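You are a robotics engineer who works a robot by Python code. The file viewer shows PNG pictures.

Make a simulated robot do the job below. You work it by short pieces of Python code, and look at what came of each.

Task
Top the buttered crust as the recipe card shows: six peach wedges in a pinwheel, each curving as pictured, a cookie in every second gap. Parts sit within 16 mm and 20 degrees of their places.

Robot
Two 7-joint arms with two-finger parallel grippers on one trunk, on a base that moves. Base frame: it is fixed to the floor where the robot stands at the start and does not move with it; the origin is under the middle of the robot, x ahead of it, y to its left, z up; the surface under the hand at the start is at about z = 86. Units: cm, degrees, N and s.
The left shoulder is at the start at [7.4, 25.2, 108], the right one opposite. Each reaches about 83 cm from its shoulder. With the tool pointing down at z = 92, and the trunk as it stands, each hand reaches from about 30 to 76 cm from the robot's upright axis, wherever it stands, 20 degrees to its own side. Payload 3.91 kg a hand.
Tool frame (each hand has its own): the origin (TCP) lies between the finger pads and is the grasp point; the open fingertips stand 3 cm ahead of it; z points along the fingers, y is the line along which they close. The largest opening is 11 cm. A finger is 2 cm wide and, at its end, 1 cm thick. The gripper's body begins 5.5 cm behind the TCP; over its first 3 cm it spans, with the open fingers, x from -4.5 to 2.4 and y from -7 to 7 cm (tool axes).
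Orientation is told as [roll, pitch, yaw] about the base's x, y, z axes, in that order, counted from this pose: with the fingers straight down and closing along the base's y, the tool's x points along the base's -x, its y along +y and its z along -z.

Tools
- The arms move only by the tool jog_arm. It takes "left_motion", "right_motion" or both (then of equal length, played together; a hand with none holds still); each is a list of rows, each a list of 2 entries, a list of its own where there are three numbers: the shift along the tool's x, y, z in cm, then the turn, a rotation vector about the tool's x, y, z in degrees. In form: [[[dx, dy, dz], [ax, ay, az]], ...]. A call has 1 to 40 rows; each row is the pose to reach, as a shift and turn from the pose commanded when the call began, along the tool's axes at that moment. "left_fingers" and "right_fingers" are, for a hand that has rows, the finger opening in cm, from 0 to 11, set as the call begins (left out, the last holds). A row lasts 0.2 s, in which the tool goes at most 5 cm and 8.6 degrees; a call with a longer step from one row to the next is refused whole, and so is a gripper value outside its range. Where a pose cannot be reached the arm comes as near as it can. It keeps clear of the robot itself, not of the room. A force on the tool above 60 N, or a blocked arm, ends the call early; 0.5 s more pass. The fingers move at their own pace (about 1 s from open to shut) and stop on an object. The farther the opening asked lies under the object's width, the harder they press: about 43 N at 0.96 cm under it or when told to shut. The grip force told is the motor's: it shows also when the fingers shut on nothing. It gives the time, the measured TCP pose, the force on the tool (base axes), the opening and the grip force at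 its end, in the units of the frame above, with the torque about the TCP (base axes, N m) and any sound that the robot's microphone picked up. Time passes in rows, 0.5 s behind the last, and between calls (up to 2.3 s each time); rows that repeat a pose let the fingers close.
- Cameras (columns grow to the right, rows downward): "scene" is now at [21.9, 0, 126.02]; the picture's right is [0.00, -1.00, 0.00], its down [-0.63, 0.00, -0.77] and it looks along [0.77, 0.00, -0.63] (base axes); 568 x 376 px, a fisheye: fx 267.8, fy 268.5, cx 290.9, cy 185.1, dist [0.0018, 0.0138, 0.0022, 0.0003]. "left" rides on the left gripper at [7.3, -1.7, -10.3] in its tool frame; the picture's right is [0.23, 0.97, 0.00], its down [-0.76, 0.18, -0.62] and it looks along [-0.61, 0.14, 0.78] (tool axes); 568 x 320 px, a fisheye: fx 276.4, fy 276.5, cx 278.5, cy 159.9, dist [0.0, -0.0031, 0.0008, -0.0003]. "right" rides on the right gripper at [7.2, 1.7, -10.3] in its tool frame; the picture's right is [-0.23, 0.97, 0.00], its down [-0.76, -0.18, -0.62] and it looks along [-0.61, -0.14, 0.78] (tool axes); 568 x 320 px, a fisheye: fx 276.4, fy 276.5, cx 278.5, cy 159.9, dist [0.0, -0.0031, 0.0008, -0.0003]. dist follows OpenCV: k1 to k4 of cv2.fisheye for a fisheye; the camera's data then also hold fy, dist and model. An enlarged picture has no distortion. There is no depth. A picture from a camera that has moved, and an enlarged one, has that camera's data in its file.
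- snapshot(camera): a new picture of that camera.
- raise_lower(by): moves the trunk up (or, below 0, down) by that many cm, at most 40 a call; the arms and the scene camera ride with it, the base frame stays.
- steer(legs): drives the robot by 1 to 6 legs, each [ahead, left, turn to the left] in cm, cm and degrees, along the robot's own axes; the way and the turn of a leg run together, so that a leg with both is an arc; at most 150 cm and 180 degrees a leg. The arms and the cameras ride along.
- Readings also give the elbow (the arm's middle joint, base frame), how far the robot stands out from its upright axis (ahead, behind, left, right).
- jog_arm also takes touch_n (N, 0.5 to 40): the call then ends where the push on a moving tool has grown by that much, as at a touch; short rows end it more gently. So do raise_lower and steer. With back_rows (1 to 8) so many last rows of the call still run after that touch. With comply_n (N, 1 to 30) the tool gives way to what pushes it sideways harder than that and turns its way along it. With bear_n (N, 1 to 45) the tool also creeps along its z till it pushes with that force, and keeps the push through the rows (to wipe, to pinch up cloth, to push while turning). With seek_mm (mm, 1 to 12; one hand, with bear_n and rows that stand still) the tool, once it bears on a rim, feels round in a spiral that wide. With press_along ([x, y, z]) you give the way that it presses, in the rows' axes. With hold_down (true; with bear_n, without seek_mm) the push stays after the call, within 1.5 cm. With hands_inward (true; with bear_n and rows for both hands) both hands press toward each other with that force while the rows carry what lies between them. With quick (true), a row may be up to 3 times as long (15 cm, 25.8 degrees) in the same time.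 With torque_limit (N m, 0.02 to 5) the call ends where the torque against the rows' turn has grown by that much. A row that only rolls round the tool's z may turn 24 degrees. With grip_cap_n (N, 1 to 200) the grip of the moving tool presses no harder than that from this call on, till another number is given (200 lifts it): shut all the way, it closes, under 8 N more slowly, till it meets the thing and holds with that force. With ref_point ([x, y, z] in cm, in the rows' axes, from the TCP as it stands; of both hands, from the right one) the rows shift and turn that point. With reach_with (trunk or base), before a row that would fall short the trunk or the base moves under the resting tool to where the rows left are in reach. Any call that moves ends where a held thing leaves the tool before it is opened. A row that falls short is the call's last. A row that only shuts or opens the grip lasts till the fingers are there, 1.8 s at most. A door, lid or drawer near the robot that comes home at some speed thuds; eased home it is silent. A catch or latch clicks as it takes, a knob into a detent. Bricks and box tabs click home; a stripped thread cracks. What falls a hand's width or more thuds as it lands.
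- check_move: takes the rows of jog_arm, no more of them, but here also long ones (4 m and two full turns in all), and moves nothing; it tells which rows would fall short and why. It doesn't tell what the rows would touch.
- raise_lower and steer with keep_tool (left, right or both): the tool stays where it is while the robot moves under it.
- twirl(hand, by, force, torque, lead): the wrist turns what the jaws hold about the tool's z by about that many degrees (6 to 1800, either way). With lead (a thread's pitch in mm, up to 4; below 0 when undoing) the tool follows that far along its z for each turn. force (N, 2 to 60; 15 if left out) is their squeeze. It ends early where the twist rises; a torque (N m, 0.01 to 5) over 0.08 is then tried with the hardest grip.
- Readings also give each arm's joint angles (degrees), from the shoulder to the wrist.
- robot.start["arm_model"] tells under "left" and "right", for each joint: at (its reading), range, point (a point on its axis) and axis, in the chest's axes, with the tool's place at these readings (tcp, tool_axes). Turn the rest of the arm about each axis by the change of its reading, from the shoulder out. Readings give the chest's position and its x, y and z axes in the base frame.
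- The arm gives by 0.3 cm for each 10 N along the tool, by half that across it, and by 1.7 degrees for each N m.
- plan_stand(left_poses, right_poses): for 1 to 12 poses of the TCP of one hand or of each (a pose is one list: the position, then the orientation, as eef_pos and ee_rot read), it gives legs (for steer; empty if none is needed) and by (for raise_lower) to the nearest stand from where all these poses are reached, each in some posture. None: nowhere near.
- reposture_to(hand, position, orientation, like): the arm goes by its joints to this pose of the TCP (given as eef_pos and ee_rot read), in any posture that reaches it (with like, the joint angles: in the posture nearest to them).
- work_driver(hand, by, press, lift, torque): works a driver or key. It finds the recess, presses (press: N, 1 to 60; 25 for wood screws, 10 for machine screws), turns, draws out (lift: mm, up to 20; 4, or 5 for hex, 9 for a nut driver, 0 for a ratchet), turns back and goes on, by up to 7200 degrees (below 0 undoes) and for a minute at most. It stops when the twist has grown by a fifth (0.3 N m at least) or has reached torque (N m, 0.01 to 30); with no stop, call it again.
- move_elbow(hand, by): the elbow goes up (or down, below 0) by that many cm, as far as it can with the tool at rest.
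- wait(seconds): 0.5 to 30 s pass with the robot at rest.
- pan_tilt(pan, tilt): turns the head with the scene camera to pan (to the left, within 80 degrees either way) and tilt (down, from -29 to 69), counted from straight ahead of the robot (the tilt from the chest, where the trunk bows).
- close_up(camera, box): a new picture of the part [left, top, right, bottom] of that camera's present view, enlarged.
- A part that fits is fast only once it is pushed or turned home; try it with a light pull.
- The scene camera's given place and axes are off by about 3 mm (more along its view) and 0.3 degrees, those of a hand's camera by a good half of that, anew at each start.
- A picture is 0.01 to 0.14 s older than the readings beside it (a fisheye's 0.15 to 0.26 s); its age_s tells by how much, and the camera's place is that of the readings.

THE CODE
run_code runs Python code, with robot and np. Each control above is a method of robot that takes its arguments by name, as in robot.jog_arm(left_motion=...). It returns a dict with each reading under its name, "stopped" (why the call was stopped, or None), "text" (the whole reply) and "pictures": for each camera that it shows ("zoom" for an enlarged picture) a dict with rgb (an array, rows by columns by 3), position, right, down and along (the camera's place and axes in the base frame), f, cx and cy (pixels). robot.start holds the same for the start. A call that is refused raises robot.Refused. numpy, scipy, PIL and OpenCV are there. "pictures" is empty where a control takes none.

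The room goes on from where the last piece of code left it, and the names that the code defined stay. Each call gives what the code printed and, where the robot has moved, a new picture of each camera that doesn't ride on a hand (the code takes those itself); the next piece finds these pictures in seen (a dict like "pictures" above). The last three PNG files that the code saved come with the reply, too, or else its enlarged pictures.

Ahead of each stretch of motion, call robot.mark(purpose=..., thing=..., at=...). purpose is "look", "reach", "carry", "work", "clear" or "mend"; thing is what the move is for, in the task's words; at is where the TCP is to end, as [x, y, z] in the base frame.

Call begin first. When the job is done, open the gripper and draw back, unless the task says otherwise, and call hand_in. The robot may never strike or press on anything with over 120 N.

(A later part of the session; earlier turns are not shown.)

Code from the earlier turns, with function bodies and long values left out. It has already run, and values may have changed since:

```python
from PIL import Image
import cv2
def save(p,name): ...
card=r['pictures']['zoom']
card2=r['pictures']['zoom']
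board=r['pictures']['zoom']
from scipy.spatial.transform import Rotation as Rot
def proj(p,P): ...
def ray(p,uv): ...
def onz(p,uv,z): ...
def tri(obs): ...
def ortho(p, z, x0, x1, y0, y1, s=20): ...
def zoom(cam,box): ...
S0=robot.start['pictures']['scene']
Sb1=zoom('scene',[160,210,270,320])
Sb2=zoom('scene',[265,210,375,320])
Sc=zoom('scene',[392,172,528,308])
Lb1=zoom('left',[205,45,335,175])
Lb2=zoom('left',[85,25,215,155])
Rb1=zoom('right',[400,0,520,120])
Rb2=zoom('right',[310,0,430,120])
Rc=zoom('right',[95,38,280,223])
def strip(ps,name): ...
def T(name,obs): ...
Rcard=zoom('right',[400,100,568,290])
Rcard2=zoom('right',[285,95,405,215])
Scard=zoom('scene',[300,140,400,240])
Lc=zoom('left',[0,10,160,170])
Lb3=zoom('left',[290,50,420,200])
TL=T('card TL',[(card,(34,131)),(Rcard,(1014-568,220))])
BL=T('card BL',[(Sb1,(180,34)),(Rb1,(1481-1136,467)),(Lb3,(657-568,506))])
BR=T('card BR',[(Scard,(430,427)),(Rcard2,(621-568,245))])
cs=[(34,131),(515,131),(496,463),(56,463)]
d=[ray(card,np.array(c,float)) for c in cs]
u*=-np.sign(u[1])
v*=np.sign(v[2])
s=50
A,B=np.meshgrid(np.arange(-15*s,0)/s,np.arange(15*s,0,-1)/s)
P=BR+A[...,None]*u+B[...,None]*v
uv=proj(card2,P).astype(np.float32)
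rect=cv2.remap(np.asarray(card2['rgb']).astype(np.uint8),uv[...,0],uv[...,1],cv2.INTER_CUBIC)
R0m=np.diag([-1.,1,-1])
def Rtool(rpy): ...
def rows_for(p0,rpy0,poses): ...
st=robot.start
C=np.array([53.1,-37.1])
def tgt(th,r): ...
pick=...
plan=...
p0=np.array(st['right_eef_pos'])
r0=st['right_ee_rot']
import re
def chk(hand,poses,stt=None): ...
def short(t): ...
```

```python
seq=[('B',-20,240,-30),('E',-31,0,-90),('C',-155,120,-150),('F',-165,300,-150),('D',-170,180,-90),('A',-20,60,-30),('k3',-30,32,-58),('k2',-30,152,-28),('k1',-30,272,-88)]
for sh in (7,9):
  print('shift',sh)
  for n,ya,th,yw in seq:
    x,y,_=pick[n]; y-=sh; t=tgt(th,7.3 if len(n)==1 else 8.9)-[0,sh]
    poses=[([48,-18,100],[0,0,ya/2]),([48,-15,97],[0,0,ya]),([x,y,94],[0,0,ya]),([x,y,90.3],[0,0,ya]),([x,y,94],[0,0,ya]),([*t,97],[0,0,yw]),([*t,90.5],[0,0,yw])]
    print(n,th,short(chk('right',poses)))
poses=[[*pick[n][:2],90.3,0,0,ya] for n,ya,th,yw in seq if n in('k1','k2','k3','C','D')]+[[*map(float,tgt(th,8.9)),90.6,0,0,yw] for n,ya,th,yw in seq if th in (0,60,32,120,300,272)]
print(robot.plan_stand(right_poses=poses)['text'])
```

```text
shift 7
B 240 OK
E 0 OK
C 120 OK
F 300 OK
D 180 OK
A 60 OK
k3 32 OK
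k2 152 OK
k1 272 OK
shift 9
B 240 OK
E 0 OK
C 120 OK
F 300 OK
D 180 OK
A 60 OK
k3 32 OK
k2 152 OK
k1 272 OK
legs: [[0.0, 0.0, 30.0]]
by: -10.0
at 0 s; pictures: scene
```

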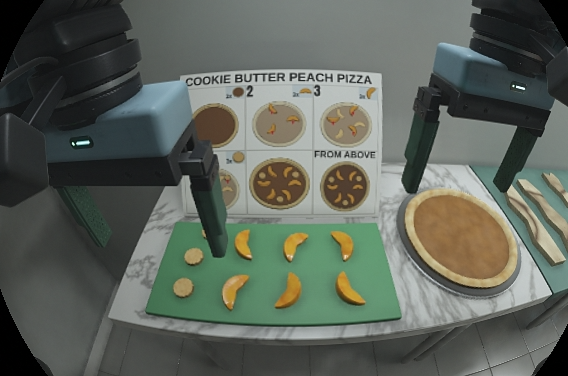

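```python
robot.mark(purpose='reach',thing='peach wedges and cookies (stand from which the right hand reaches board and crust)',at=[39.7,-9.2,114.3])
st=robot.steer(legs=[[0,8,0]]); print(st['text'])
S1=robot.snapshot(camera='scene')['pictures']['scene']; R1=robot.snapshot(camera='right')['pictures']['right']; L1=robot.snapshot(camera='left')['pictures']['left']
strip([ortho(S1,87,28,62,-48,25,16)],'a.png'); strip([ortho(R1,87,28,62,-48,25,16)],'b.png')
```

```text
t: 1.7
left_eef_pos: [34.49, 19.86, 111.98]
left_ee_rot: [0.0, -0.1, 0.0]
left_force: [-0.7, -0.3, -0.7]
left_wrist_torque: [0.02, 0.04, 0.03]
left_grip_width: 11.02
left_gripper_force: 0.2
left_joint angles: [139.4, 31.4, -65.0, 118.6, 122.2, -110.8, 96.7]
left_elbow: [35.38, 47.76, 118.45]
right_eef_pos: [39.63, -9.13, 114.14]
right_ee_rot: [0.0, 0.0, -0.1]
right_force: [-1.0, 0.0, 0.2]
right_wrist_torque: [-0.03, -0.01, 0.06]
right_grip_width: 10.99
right_gripper_force: 0.1
right_joint angles: [141.5, 38.1, -68.0, 109.8, -60.6, 115.2, -98.4]
right_elbow: [33.16, -35.74, 118.93]
trunk travel left (down, up): [-34.4, 17.0]
robot x, y, heading: [-0.09, 7.46, -0.2]
stands out: [44.5, 30.8, 47.6, 50.8]
chest position: [5.68, 7.79, 109.02]
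chest axes: [[0.856, -0.0002, -0.5169], [0.0, 1.0, -0.0004], [0.5169, 0.0004, 0.856]]
head pan, tilt: [0.0, 39.4]
at 2 s; pictures: scene, a.png, b.png
```

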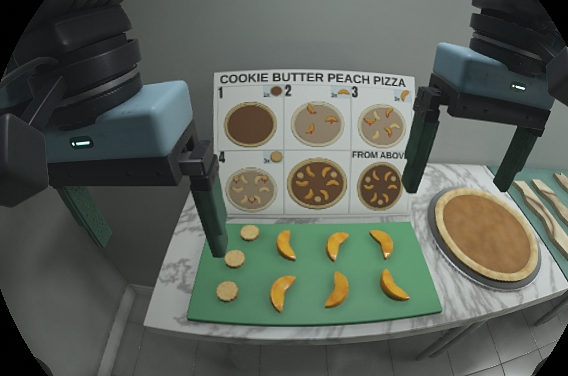

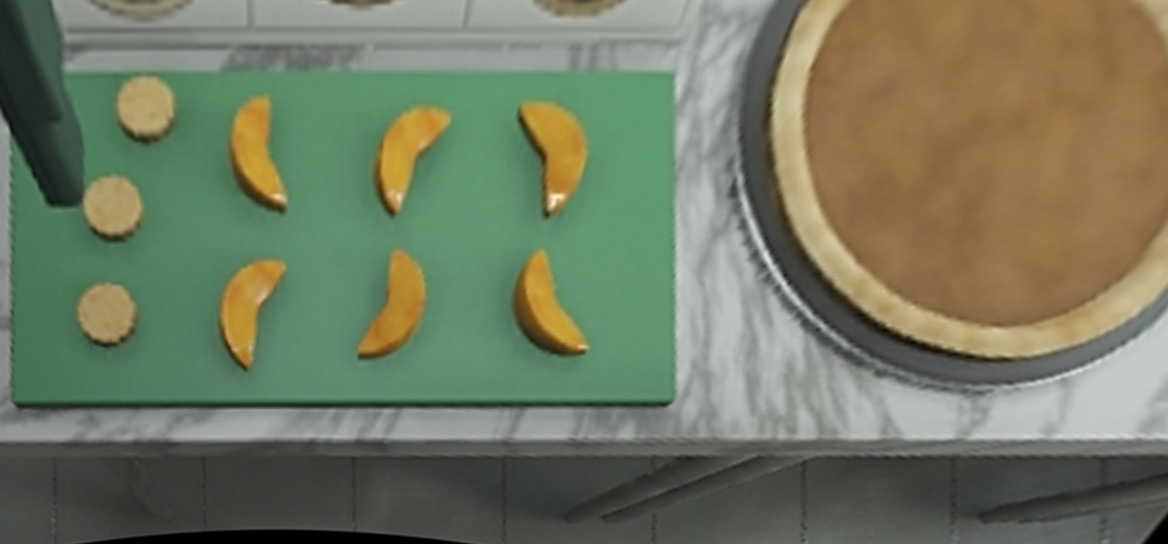

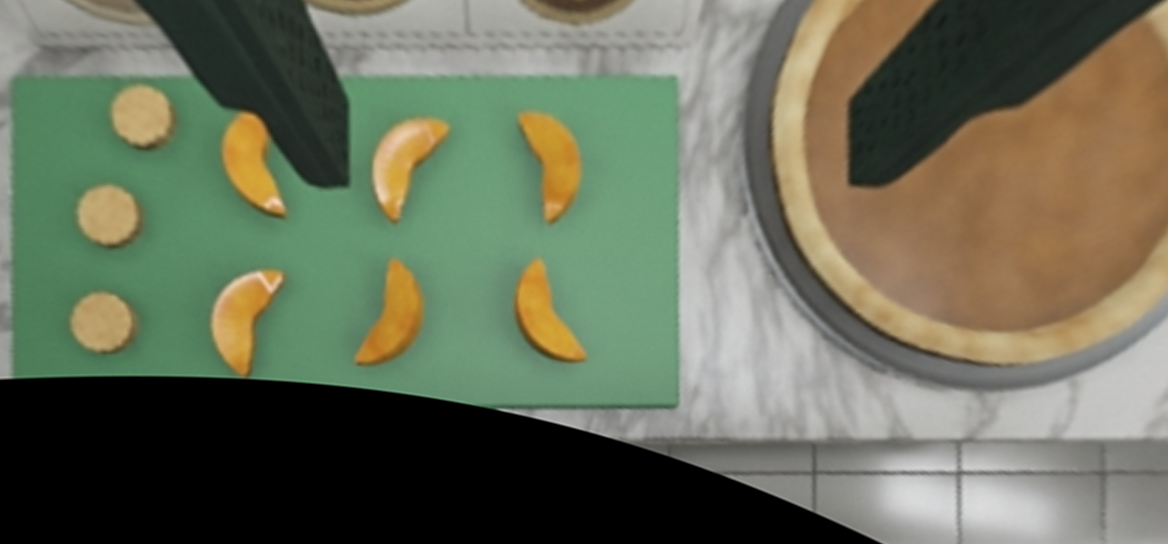

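```python
c4=zoom('scene',[218,85,352,219])
S1b=zoom('scene',[312,218,418,324]); S1a=zoom('scene',[205,215,311,321]); S1c=zoom('scene',[425,178,545,298])
def zat(cam,pic,P,half):
    uv=proj(pic,np.array(P,float)); H,W=pic['rgb'].shape[:2]
    u=np.clip(uv[0],half,W-half); v=np.clip(uv[1],half,H-half)
    return zoom(cam,[u-half,v-half,u+half,v+half])
R1b=zat('right',R1,[46,-4.5,88],75); R1c=zat('right',R1,[53,-37,88],85); L1a=zat('left',L1,[46,12,88],75); L1b=zat('left',L1,[44,-4,88],55)
strip([c4,S1a,S1b],'a.png'); strip([R1b,L1a,L1b],'b.png'); strip([S1c,R1c],'c.png')
```

```text
at 2 s; pictures: a.png, b.png, c.png
```

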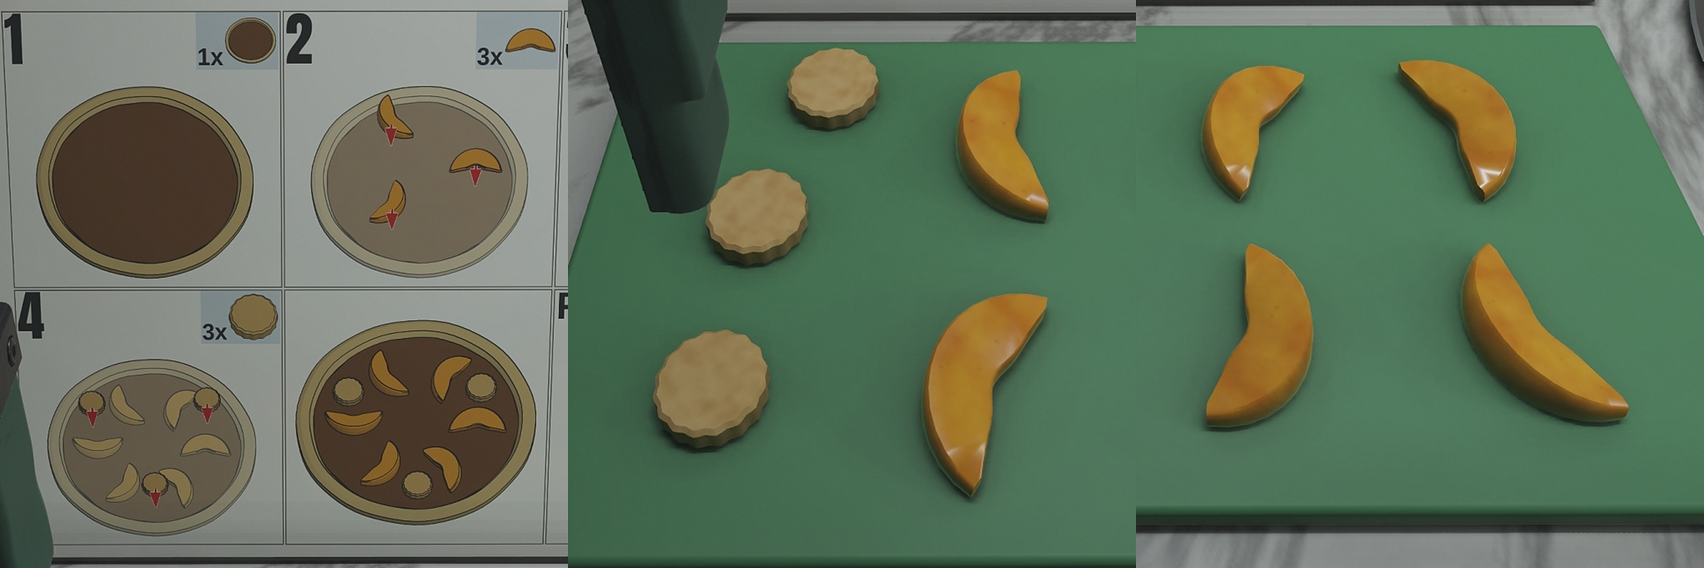

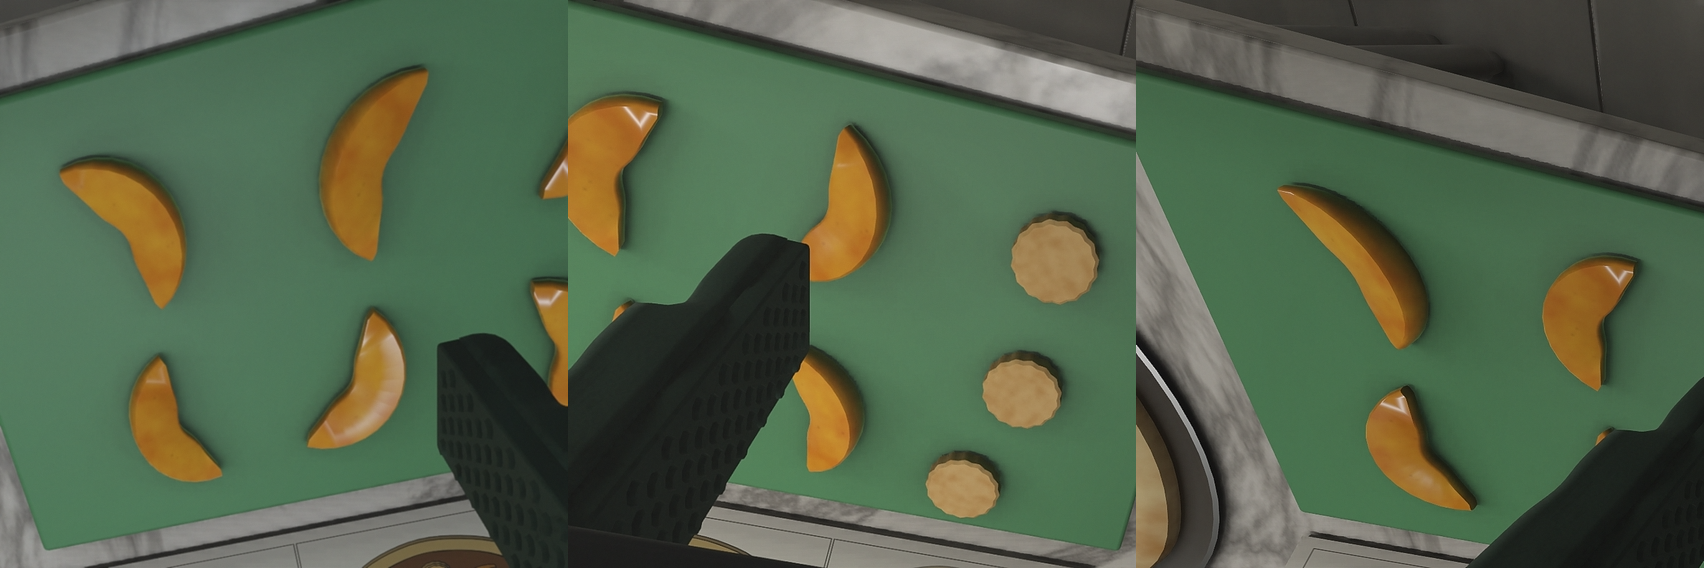

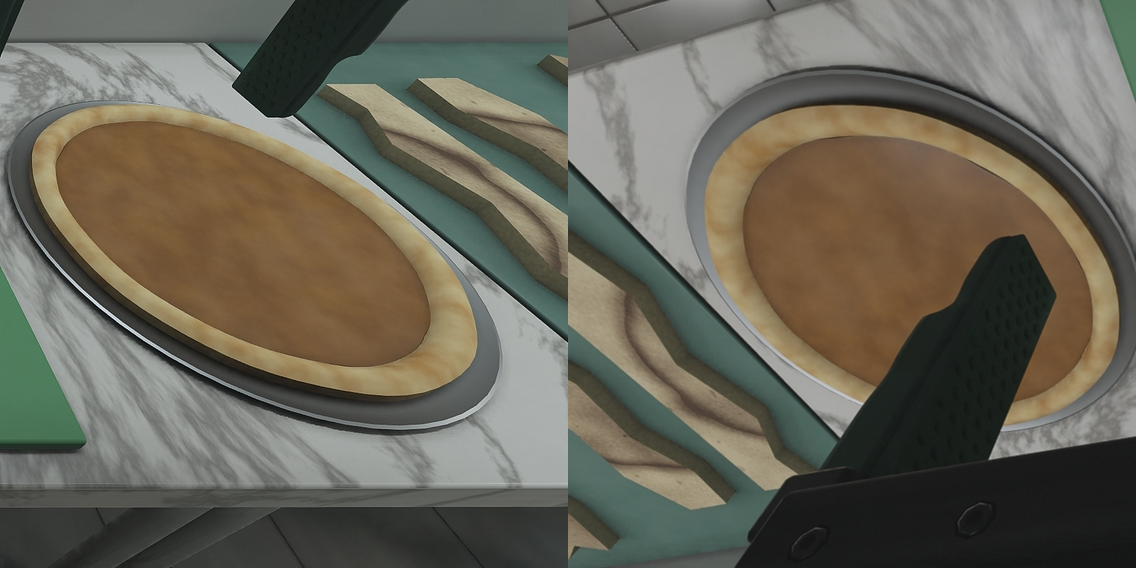

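```python
def timed(P,Y,vmax=4.2,wmax=7.6,acc=1.1,vend=None):
    P=np.asarray(P,float); Y=np.asarray(Y,float)
    ds=np.maximum(np.linalg.norm(np.diff(P,axis=0),axis=1),np.abs(np.diff(Y))*vmax/wmax)+1e-9
    s=np.r_[0,np.cumsum(ds)]; sm=(s[1:]+s[:-1])/2
    v=np.minimum(vmax,np.minimum(np.sqrt(2*acc*sm),np.sqrt(2*acc*(s[-1]-sm))))
    t=np.r_[0,np.cumsum(ds/v)]; n=max(1,int(np.ceil(t[-1]))); tt=np.linspace(0,t[-1],n+1)[1:]
    return [([np.interp(a,t,P[:,i]) for i in range(3)],[0,0,np.interp(a,t,Y)]) for a in tt]
def bez(ctrl,n=400):
    from scipy.special import comb
    c=np.array(ctrl,float); k=len(c)-1; u=np.linspace(0,1,n)[:,None]
    return sum(comb(k,i)*u**i*(1-u)**(k-i)*c[i] for i in range(k+1))
def arc(a,ya,b,yb,za,zb,**kw):
    a=np.array(a,float); b=np.array(b,float)
    P=bez([a,[a[0],a[1],(a[2]+2*za)/3],[a[0],a[1],za],[b[0],b[1],zb],[b[0],b[1],(b[2]+2*zb)/3],b])
    f=np.linalg.norm(P[:,:2]-a[:2],axis=1)/np.linalg.norm(b[:2]-a[:2])
    return timed(P,ya+(yb-ya)*f,**kw)
def line(a,ya,b,yb,**kw):
    return timed(np.linspace(a,b,200),np.linspace(ya,yb,200),**kw)
cmd={'p':np.array(st['right_eef_pos'],float),'r':list(st['right_ee_rot'])}
def brief(r): print('t',r['t'],'stopped',r['stopped'],'pos',r['right_eef_pos'],'rot',r['right_ee_rot'],'F',r['right_force'],'w',r['right_grip_width'],'gf',r['right_gripper_force'],'q',r['right_joint angles'],[l for l in r['text'].splitlines() if 'sound' in l.lower() or 'heard' in l.lower()])
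def go(poses,**kw):
    global st
    st=robot.jog_arm(right_motion=rows_for(cmd['p'],cmd['r'],poses),**kw); brief(st)
    if st['stopped']: cmd['p']=np.array(st['right_eef_pos'],float); cmd['r']=list(poses[-1][1]) if abs(poses[-1][1][2]-cmd['r'][2])<0.5 else list(st['right_ee_rot'])
    else: cmd['p']=np.array(poses[-1][0],float); cmd['r']=list(poses[-1][1])
    return st
def wedge_grasp(t1,t2,side):
    t1=np.array(t1[:2]); t2=np.array(t2[:2]); d=t2-t1; a=np.arctan2(d[1],d[0])
    return (t1+t2)/2+side*1.55*np.array([-np.sin(a),np.cos(a)]),np.degrees(a)
W={'A':wedge_grasp((38.56,9.28),(44.87,6.92),1),'B':wedge_grasp((39.36,2.46),(45.74,0.15),-1),'C':wedge_grasp((39.57,-11.6),(45.63,-8.76),1),
   'D':wedge_grasp((48.57,6.84),(55.0,7.89),1),'E':wedge_grasp((48.0,0.13),(53.8,-3.25),1),'F':wedge_grasp((47.88,-9.26),(54.54,-7.49),-1)}
print(W)
g,ya=W['B']; a=cmd['p']; b=np.array([*g,95.0])
P=bez([a,[b[0],b[1],104],b]); poses=timed(P,np.linspace(cmd['r'][2],ya,len(P)),vmax=3.0)
n=len(poses); l0=np.array(st['left_eef_pos']); l1=np.array([35,44,108.])
sm=lambda u:u*u*(3-2*u)
lp=[(l0+(l1-l0)*sm((i+1)/n),[0,0,0]) for i in range(n)]
lrows=rows_for(l0,st['left_ee_rot'],lp)
c=robot.check_move(right_motion=rows_for(cmd['p'],cmd['r'],poses),left_motion=lrows); print(n,c['text'])
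if 'every row' in c['text']:
    robot.mark(purpose='reach',thing='first peach wedge',at=[float(v) for v in b])
    go(poses,left_motion=lrows,right_fingers=5.5); print(st['text'])
    H=robot.snapshot(camera='right')['pictures']['right']; Hz=zat('right',H,[*g,87.8],75); save(H,'a.png'); save(Hz,'b.png')
```

```text
{'A': (array([42.25798044,  9.55178244]), np.float64(-20.506274749550553)), 'B': (array([42.02231632, -0.15241207]), np.float64(-19.90374953730783)), 'C': (array([41.94224617, -8.77648302]), np.float64(25.109989986823013)), 'D': (array([51.53519827,  8.89473824]), np.float64(9.274373062929882)), 'E': (array([51.68042577, -0.22080785]), np.float64(-30.231862522311324)), 'F': (array([51.60811701, -9.87299961]), np.float64(14.88321546810161))}
10 every row is in reach
t 4.2 stopped None pos [42.21, -0.19, 95.05] rot [0.0, 0.0, -19.7] F [0.8, -0.7, 0.1] w 5.5 gf 0.0 q [131.7, 28.8, -90.8, 115.9, -79.8, 89.8, -73.3] []
t: 4.2
left_eef_pos: [35.02, 44.0, 107.79]
left_ee_rot: [0.0, -0.1, 0.0]
left_force: [1.2, 0.9, 0.0]
left_wrist_torque: [0.03, -0.04, 0.03]
left_grip_width: 11.02
left_gripper_force: 0.0
left_joint angles: [142.2, 76.4, -75.3, 124.5, 116.0, -115.2, 54.7]
left_elbow: [16.95, 64.73, 112.51]
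right_eef_pos: [42.21, -0.19, 95.05]
right_ee_rot: [0.0, 0.0, -19.7]
right_force: [0.8, -0.7, 0.1]
right_wrist_torque: [0.03, -0.01, 0.02]
right_grip_width: 5.5
right_gripper_force: 0.0
right_joint angles: [131.7, 28.8, -90.8, 115.9, -79.8, 89.8, -73.3]
right_elbow: [37.15, -30.84, 113.73]
left joints allow a turn about the tool's z of: [220.0, -120.0]
right joints allow a turn about the tool's z of: [260.0, -100.0]
trunk travel left (down, up): [-34.4, 17.0]
robot x, y, heading: [-0.09, 7.48, -0.2]
stands out: [47.1, 30.7, 63.9, 44.5]
chest position: [5.67, 7.76, 109.07]
chest axes: [[0.8563, 0.0, -0.5165], [0.0, 1.0, 0.0001], [0.5165, -0.0001, 0.8563]]
head pan, tilt: [0.0, 39.4]
at 4 s; pictures: scene, a.png, b.png
```

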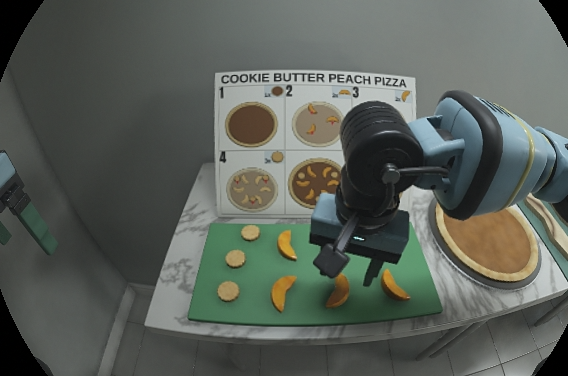

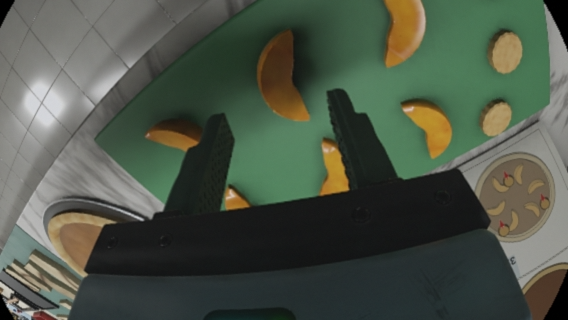

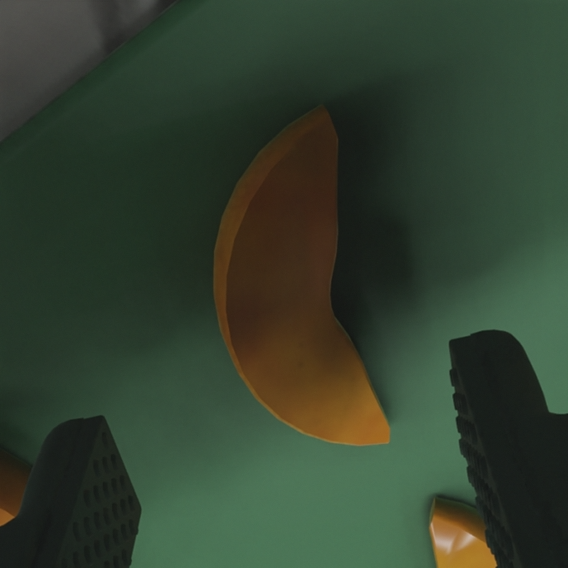

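```python
t1=T('B near',[(Hz,(324,107)),(R1b,(427,71)),(Rb2,(1629-1136,52)),(Lb2,(1074-568,217))])
t2=T('B far',[(Hz,(389,443)),(R1b,(374,261)),(Rb2,(1535-1136,278)),(L1b,(1600-1136,391))])
print(onz(Hz,np.array([[324.,107],[389,443],[331,305]]),87.9))
print(wedge_grasp(*onz(Hz,np.array([[324.,107],[389,443]]),87.9),-1))
def overlay(p,pts,name,col=(255,0,0)):
    im=np.ascontiguousarray(np.clip(np.asarray(p['rgb']).astype(float)*1.5,0,255).astype(np.uint8))
    for uv in proj(p,np.array(pts,float)): cv2.circle(im,(int(round(uv[0])),int(round(uv[1]))),2,col,-1)
    if name: Image.fromarray(im).save(name)
    return im
Rt=Rtool(st['right_ee_rot']); pt=np.array(st['right_eef_pos'])
print('cam in tool',Rt.T@(H['position']-pt))
overlay(Hz,[pt+Rt@np.array([x,y,3]) for x in(-1,0,1) for y in(-2.75,2.75)],'a.png')
Hc=zat('right',H,[36.5,-17.4,87],45); Hk=zat('right',H,[45,18,87.5],55)
strip([Hc,Hk],'b.png')
Sn=zoom('scene',[400,270,460,330]); save(Sn,'c.png')
```

```text
B near [39.27  2.52 87.85] [array([ 5.4, -0.2]), array([-3.2,  0. ]), array([ 1.6, -6.2]), array([-0.5,  3.4])]
B far [45.8   0.32 87.73] [array([ 8.1, -2.1]), array([-3.5,  0.8]), array([ 1.3, -2.3]), array([-2.,  0.])]
[[39.21192343  2.44016147 87.9       ]
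 [45.6518739   0.17735857 87.9       ]
 [42.30184934  0.72103824 87.9       ]]
(array([41.9180716 , -0.15359485]), np.float64(-19.35992547293579))
cam in tool [  7.26883446   1.58232287 -10.12      ]
at 4 s; pictures: a.png, b.png, c.png
```

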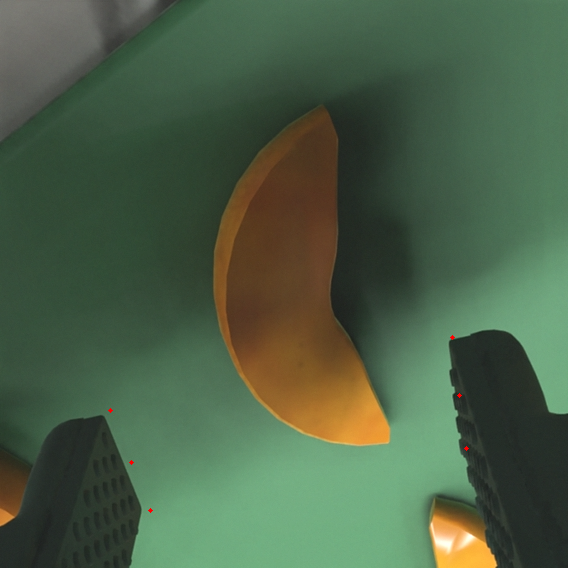

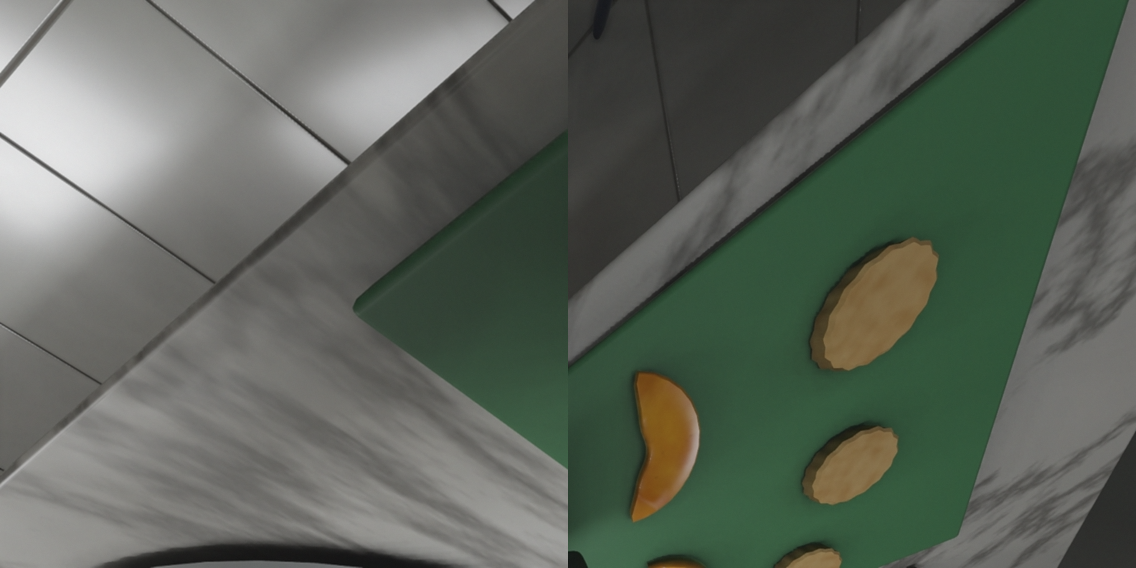

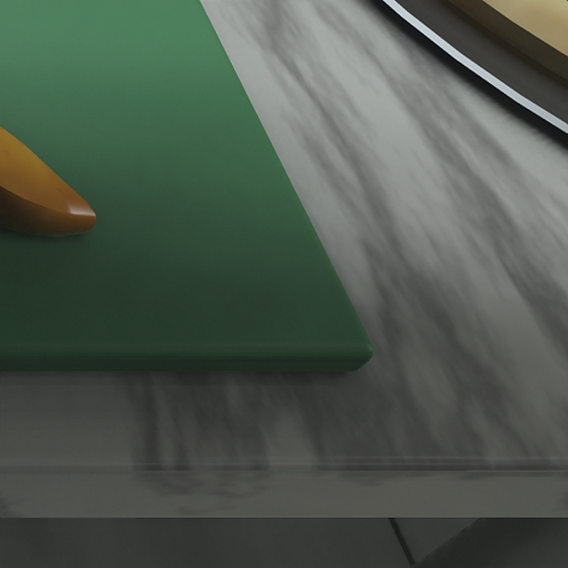

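```python
T('NR',[(Hc,(352,309)),(Sn,(374,351)),(Lc,(296,377))])
T('FL',[(Sb1,(141,59.5)),(Rb1,(1527-1136,436)),(Lb3,(688-568,486)),(Hk,(958-568,536))])
T('k1',[(Sb1,(155,370)),(Lb1,(1016-568,229)),(Rb1,(1541-1136,180)),(Hk,(881-568,304)),(L1a,(1054-568,262)),(S1a,(711-568,384))])
T('k2',[(Sb1,(221,214)),(Lb1,(952-568,391)),(Rb1,(1479-1136,319)),(Hk,(852-568,465)),(L1a,(1021-568,394)),(S1a,(757-568,211))])
T('k3',[(Lb1,(861-568,508)),(Rb1,(1405-1136,428)),(L1a,(962-568,488)),(S1a,(833-568,82))])
# cookie side height from scene
top=onz(S1a,np.array([757-568,252.]),87.9)
for h in (0.7,0.8,0.9,1.0): print(h,proj(S1a,top-[0,0,h]))
im=cv2.resize(np.asarray(S1a['rgb']).astype(np.uint8)[160:280,130:250],None,fx=5,fy=5,interpolation=cv2.INTER_CUBIC); strip([im],'a.png')
```

```text
NR [ 36.75 -17.46  86.91] [array([-5.1,  0.7]), array([5.2, 9.1]), array([1.8, 2.7])]
FL [57.31 24.08 87.12] [array([-3.6,  0.1]), array([-3.4, -0. ]), array([-1.4, -1. ]), array([2.8, 0.8])]
k1 [41.86 18.02 87.71] [array([-7.5,  3.3]), array([ 0.1, -0. ]), array([-0.3,  1.6]), array([-2.4,  5.7]), array([-3.1, -1.4]), array([0.6, 2.2])]
k2 [48.48 17.64 87.64] [array([-5.7,  1.3]), array([ 1.2, -1.4]), array([-2.1,  1.9]), array([0.8, 3.2]), array([-2., -2.]), array([1.1, 1.8])]
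k3 [54.51 15.58 87.84] [array([ 2.9, -0.4]), array([-0.3,  0.5]), array([-1.5, -0.3]), array([ 0.6, -0.2])]
0.7 [191.75527532 263.20090401]
0.8 [192.1377936  264.78490156]
0.9 [192.51920697 266.36432369]
1.0 [192.8995202  267.93919019]
at 4 s; pictures: a.png
```

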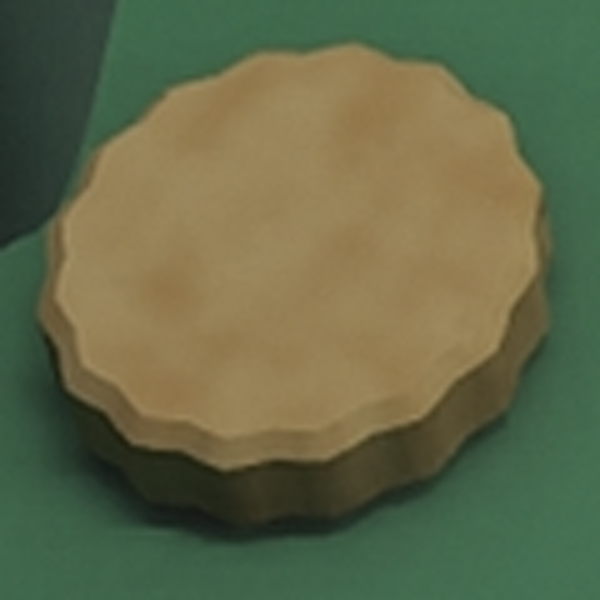

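```python
g=np.array([42.0,-0.1]); ya=-19.5; ZG=90.2
robot.mark(purpose='reach',thing='first peach wedge',at=[*map(float,g),ZG])
go(line(cmd['p'],cmd['r'][2],[*g,ZG],ya,vmax=1.5,acc=0.6),touch_n=4)
go([(cmd['p'],cmd['r'])],right_fingers=0,grip_cap_n=8)
H2=robot.snapshot(camera='right')['pictures']['right']; H2z=zat('right',H2,[*g,87.8],90); save(H2z,'a.png'); print(st['text'])
```

```text
t 6.7 stopped None pos [42.05, -0.16, 90.2] rot [-0.1, 0.0, -19.6] F [0.3, -0.5, 0.4] w 5.5 gf 0.0 q [127.7, 28.7, -95.1, 116.7, -85.8, 85.7, -72.8] []
t 9.3 stopped None pos [42.05, -0.16, 90.25] rot [0.0, 0.0, -19.6] F [-0.4, -0.3, 0.6] w 2.44 gf 10.4 q [127.7, 28.7, -95.0, 116.7, -85.7, 85.7, -72.8] []
t: 9.3
left_eef_pos: [35.02, 44.01, 107.79]
left_ee_rot: [0.0, -0.1, 0.0]
left_force: [-0.7, 0.5, 0.0]
left_mean force: [-0.16, 0.04, 0.03]
left_wrist_torque: [0.0, -0.01, 0.03]
left_grip_width: 11.02
left_gripper_force: 0.0
left_joint angles: [142.1, 76.4, -75.3, 124.5, 115.9, -115.2, 54.7]
left_elbow: [16.98, 64.89, 112.57]
right_eef_pos: [42.05, -0.16, 90.25]
right_ee_rot: [0.0, 0.0, -19.6]
right_force: [-0.4, -0.3, 0.6]
right_mean force: [0.08, -0.01, 0.12]
right_wrist_torque: [0.03, -0.03, -0.01]
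right_grip_width: 2.44
right_gripper_force: 10.4
right_joint angles: [127.7, 28.7, -95.0, 116.7, -85.7, 85.7, -72.8]
right_elbow: [37.75, -30.69, 111.42]
right joints allow a turn about the tool's z of: [260.0, -100.0]
trunk travel left (down, up): [-34.4, 17.0]
robot x, y, heading: [-0.09, 7.48, -0.2]
stands out: [47.2, 30.7, 63.9, 44.7]
chest position: [5.61, 7.71, 109.08]
chest axes: [[0.8566, 0.0, -0.516], [0.0, 1.0, 0.0], [0.516, 0.0, 0.8566]]
head pan, tilt: [0.0, 39.4]
at 9 s; pictures: scene, a.png
```

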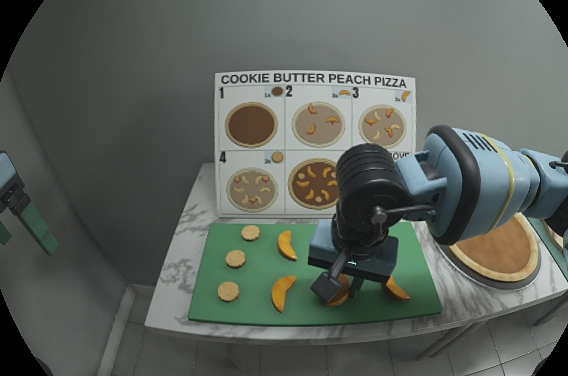

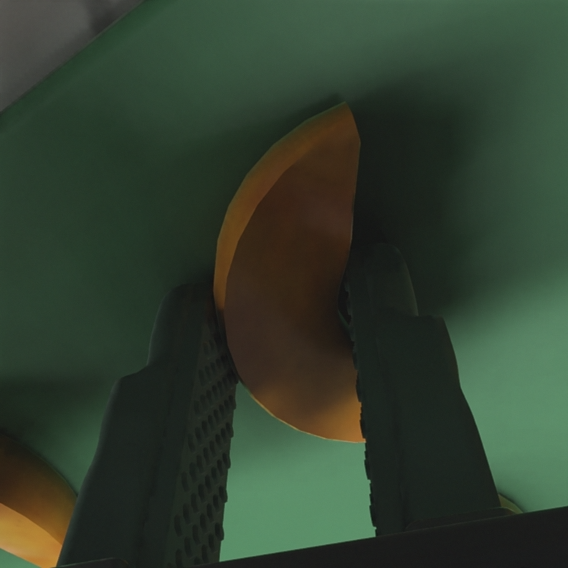

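```python
def wplace(th):
    a=np.radians(th-90); return C+7.27*np.array([np.cos(a),np.sin(a)])+0.27*np.array([-np.sin(a),np.cos(a)])
def safe(poses):
    c=robot.check_move(right_motion=rows_for(cmd['p'],cmd['r'],poses))['text']
    assert 'every row' in c,c
    return poses
print(wedge_grasp(*onz(H2z,np.array([[346.,104],[372,443]]),87.8),-1))
t=wplace(240)
poses=arc(cmd['p'],cmd['r'][2],[*t,93.0],-30,98,98)
print(np.round([p for p,_ in poses],1))
robot.mark(purpose='carry',thing='first peach wedge',at=[*map(float,t),90.7])
go(safe(poses))
H3=robot.snapshot(camera='right')['pictures']['right']; save(H3,'a.png')
strip([ortho(H3,z,35,70,-54,-19,16) for z in (87.2,87.6)]+[ortho(R1c,87.6,35,70,-54,-19,16)],'b.png')
```

```text
(array([41.94804147, -0.21524614]), np.float64(-25.535279241608446))
[[ 42.   -0.1  90.9]
 [ 42.   -0.4  92.6]
 [ 42.3  -2.3  94.5]
 [ 42.8  -5.9  95.8]
 [ 43.4 -10.   96.5]
 [ 44.  -14.1  96.8]
 [ 44.5 -18.3  97. ]
 [ 45.1 -22.4  96.9]
 [ 45.7 -26.5  96.7]
 [ 46.2 -30.3  96.1]
 [ 46.6 -32.9  95.1]
 [ 46.7 -33.7  93.6]
 [ 46.7 -33.7  93. ]]
t 11.8 stopped stopped in row 10 (right hand): the held thing left the tool; the commanded pose is now the measured one pos [45.79, -26.97, 96.83] rot [0.0, 0.1, -27.5] F [0.2, 0.1, -0.2] w 0.57 gf 0.0 q [133.8, 67.3, -91.6, 113.2, -81.2, 97.4, -106.0] []
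at 12 s; pictures: scene, a.png, b.png
```

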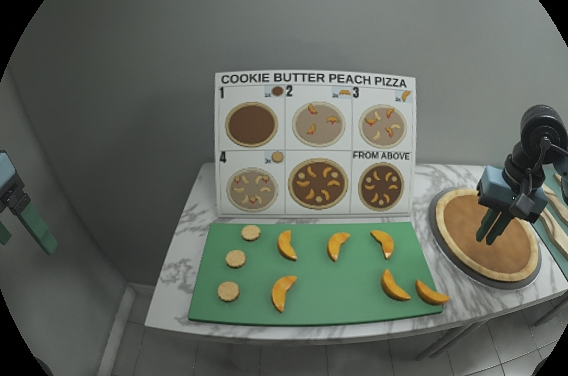

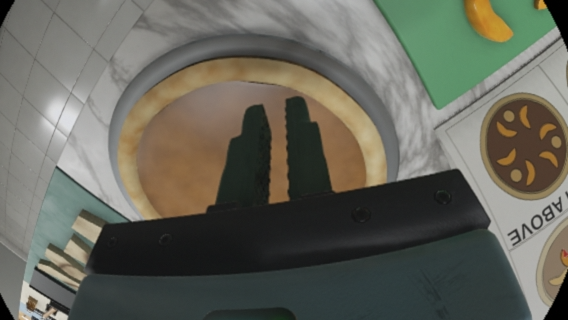

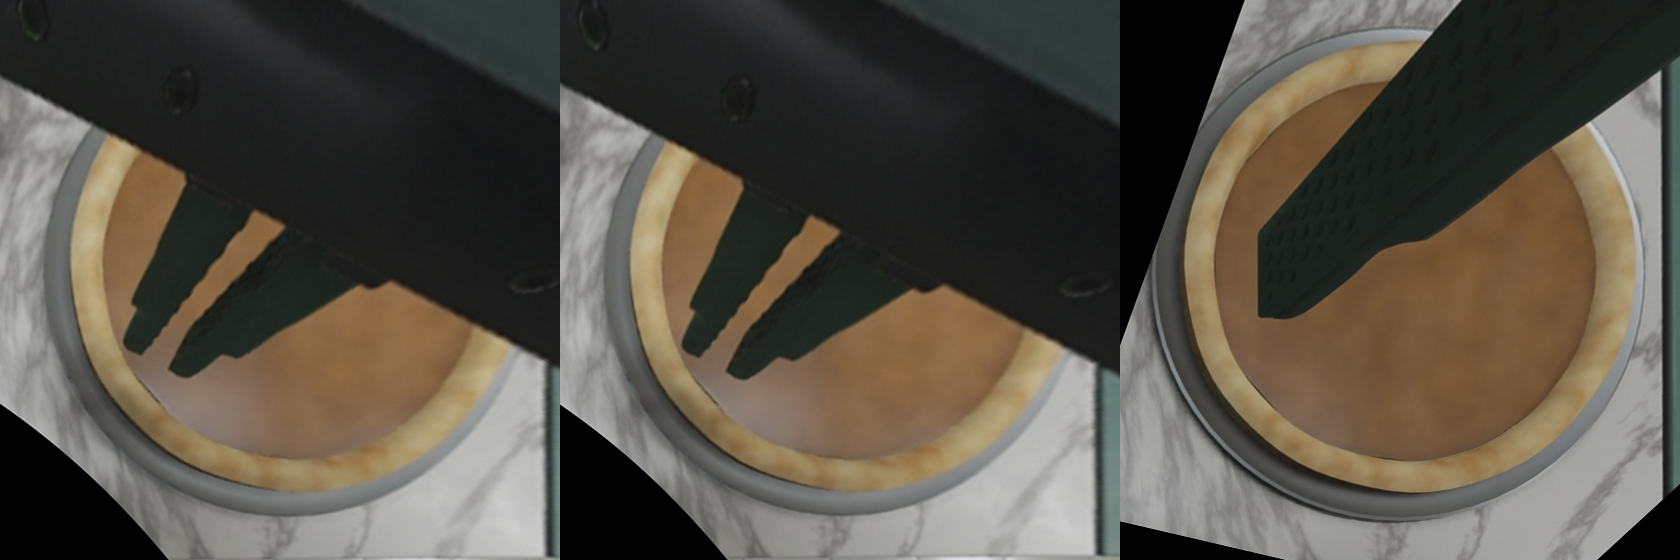

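```python
print(st['text'])
S2=robot.snapshot(camera='scene')['pictures']['scene']
S2z=zoom('scene',[375,250,460,335]); S2y=zoom('scene',[405,265,460,320]); strip([S2z,S2y],'a.png')
strip([ortho(S2z,87.8,32,50,-24,-4,30),ortho(S1b,87.8,32,50,-24,-4,30)],'b.png')
L2=robot.snapshot(camera='left')['pictures']['left']; print(proj(L2,np.array([41,-17,88.])))
strip([np.clip(np.asarray(H2z['rgb'])*2.2,0,255),np.clip(np.asarray(zat('right',H3,[51.6,-9.9,87.8],45)['rgb'])*1.3,0,255)],'c.png')
```

```text
t: 11.8
left_eef_pos: [35.01, 43.99, 107.8]
left_ee_rot: [0.0, -0.1, 0.0]
left_force: [0.1, -0.1, -0.1]
left_wrist_torque: [0.0, -0.01, 0.0]
left_grip_width: 11.02
left_gripper_force: 0.0
left_joint angles: [142.2, 76.4, -75.3, 124.5, 115.9, -115.2, 54.7]
left_elbow: [17.21, 64.83, 112.77]
right_eef_pos: [45.79, -26.97, 96.83]
right_ee_rot: [0.0, 0.1, -27.5]
right_force: [0.2, 0.1, -0.2]
right_wrist_torque: [-0.02, 0.01, 0.02]
right_grip_width: 0.57
right_gripper_force: 0.0
right_joint angles: [133.8, 67.3, -91.6, 113.2, -81.2, 97.4, -106.0]
right_elbow: [22.7, -47.13, 111.63]
right joints allow a turn about the tool's z of: [280.0, -60.0]
trunk travel left (down, up): [-34.5, 17.0]
robot x, y, heading: [-0.09, 7.48, -0.2]
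stands out: [51.0, 30.8, 63.9, 61.6]
chest position: [5.61, 7.69, 109.05]
chest axes: [[0.8564, 0.0001, -0.5163], [0.0, 1.0, 0.0002], [0.5163, -0.0002, 0.8564]]
head pan, tilt: [0.0, 39.3]
stopped in row 10 (right hand): the held thing left the tool; the commanded pose is now the measured one
[-41.40030451  58.13078568]
at 12 s; pictures: a.png, b.png, c.png
```

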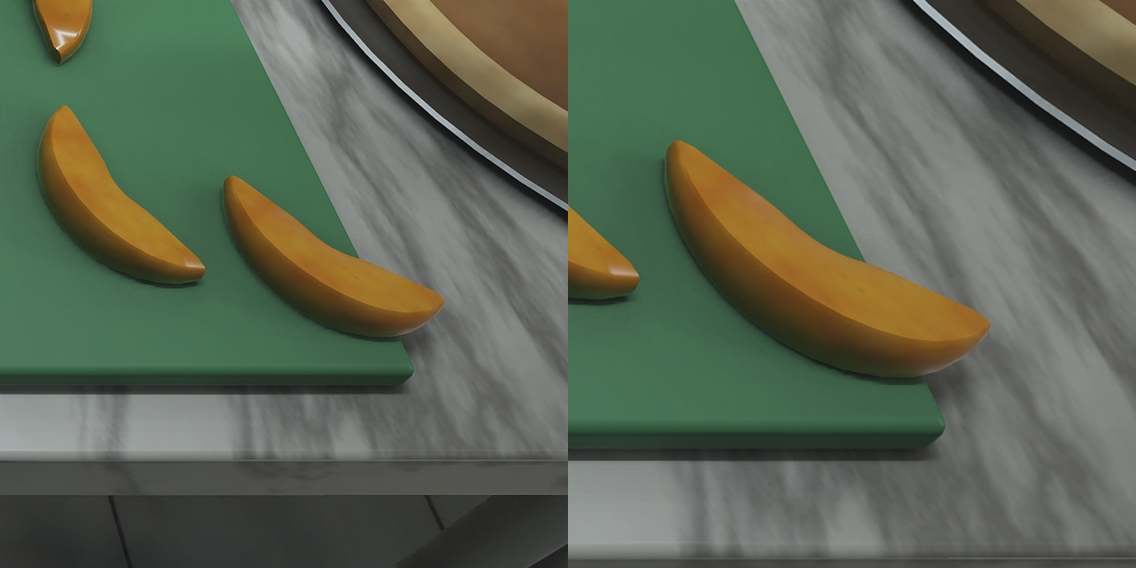

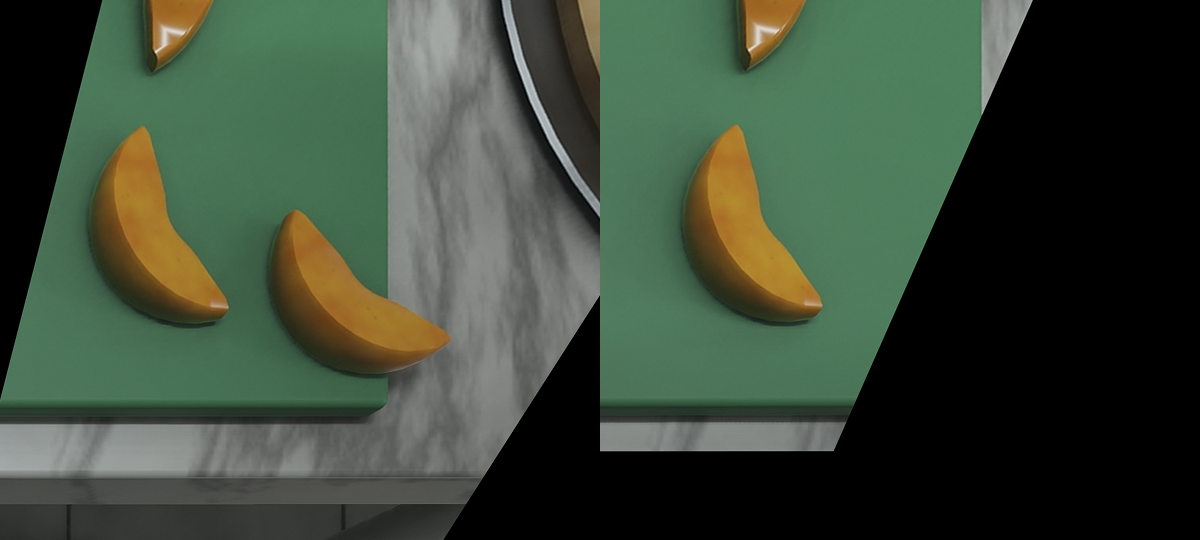

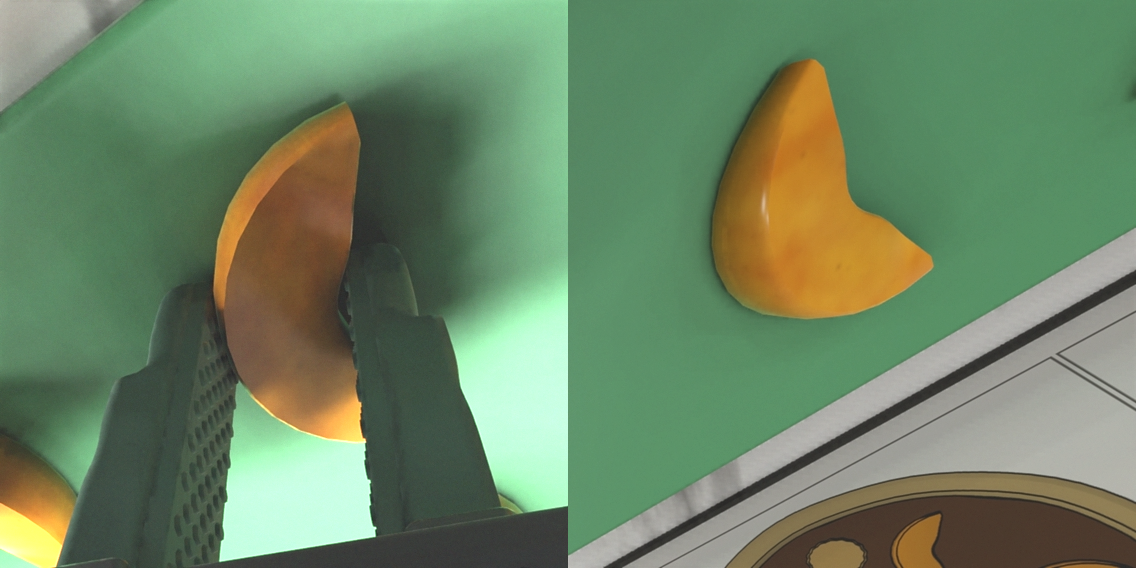

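```python
print(proj(H3,np.array([[40,-16,88.],[43,-13.8,88],[42,-9,88]])))
Hd=zoom('right',[400,0,520,60])
Sd=zoom('scene',[410,272,454,316]); Sd2=zoom('scene',[374,264,418,308])
def enh(p,k=1.6): return np.clip(np.asarray(p['rgb']).astype(float)*k,0,255)
strip([enh(Sd),enh(Sd2)],'a.png'); strip([enh(Hd,1.3)],'b.png')
```

```text
[[348.24081078 -78.7582588 ]
 [400.23965937 -58.17149713]
 [440.30440147 -96.02246908]]
at 12 s; pictures: a.png, b.png
```

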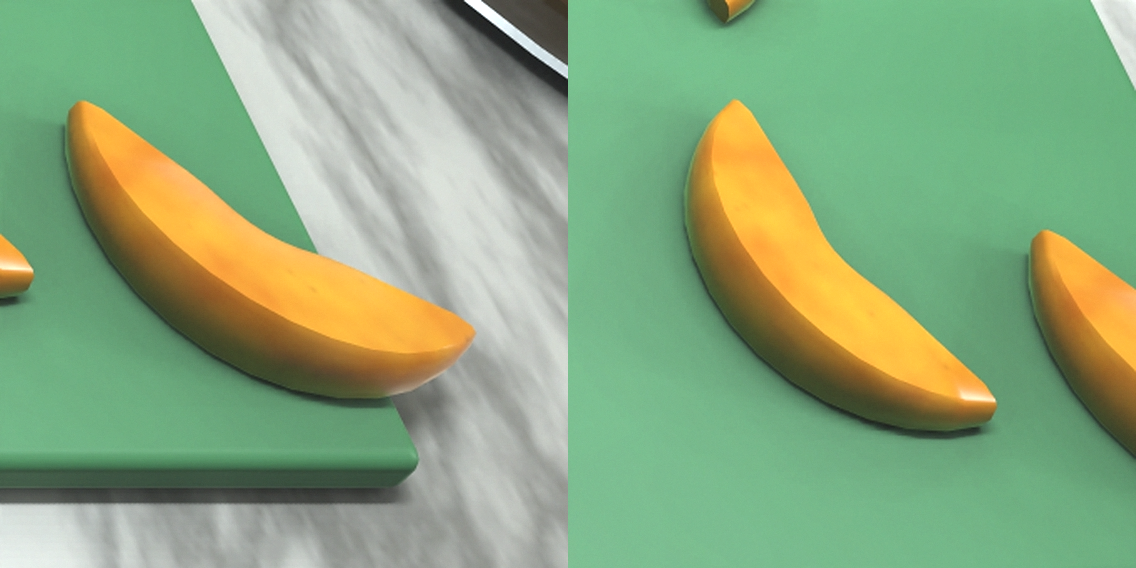

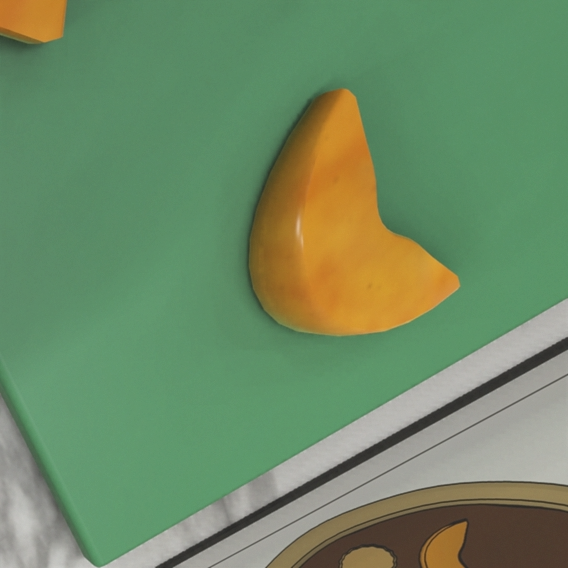

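```python
def ortho_w(p,c,conv,z,s=60,hw=4.2,hh=2.8,k=1.5):
    a=np.radians(conv); n=np.array([np.cos(a),np.sin(a),0]); e=np.array([-n[1],n[0],0])
    U,V=np.meshgrid(np.arange(-hw*s,hw*s)/s,np.arange(-hh*s,hh*s)/s)
    P=np.array([c[0],c[1],z])+U[...,None]*e+V[...,None]*n
    uv=proj(p,P).astype(np.float32)
    return np.clip(cv2.remap(np.asarray(p['rgb']).astype(np.uint8),uv[...,0],uv[...,1],cv2.INTER_CUBIC)*k,0,255)
td=onz(Sd,np.array([[475.,331],[82,100]]),87.9); print(td,np.linalg.norm(td[0]-td[1]))
gd,yd=wedge_grasp(td[0],td[1],1); print(gd,yd)
gc,yc=W['C']
top=np.hstack([ortho_w(Sd,gd,yd+90,87.9),ortho_w(Lb2,gc,yc+90,87.9)[:,::-1],ortho_w(L1b,gc,yc+90,87.9)])
bot=np.hstack([ortho_w(Rb2,W['B'][0],W['B'][1]-90,87.9),ortho_w(Hz,W['B'][0],W['B'][1]-90,87.9,k=2.2),ortho_w(H2z,W['B'][0],W['B'][1]-90,87.9,k=2.2)])
strip([np.vstack([top,bot])],'a.png')
```

```text
[[ 38.62690975 -18.94841545  87.9       ]
 [ 42.95709981 -13.79517736  87.9       ]] 6.731003551631168
[ 39.60532898 -15.37465021] 49.96015909376637
at 12 s; pictures: a.png
```

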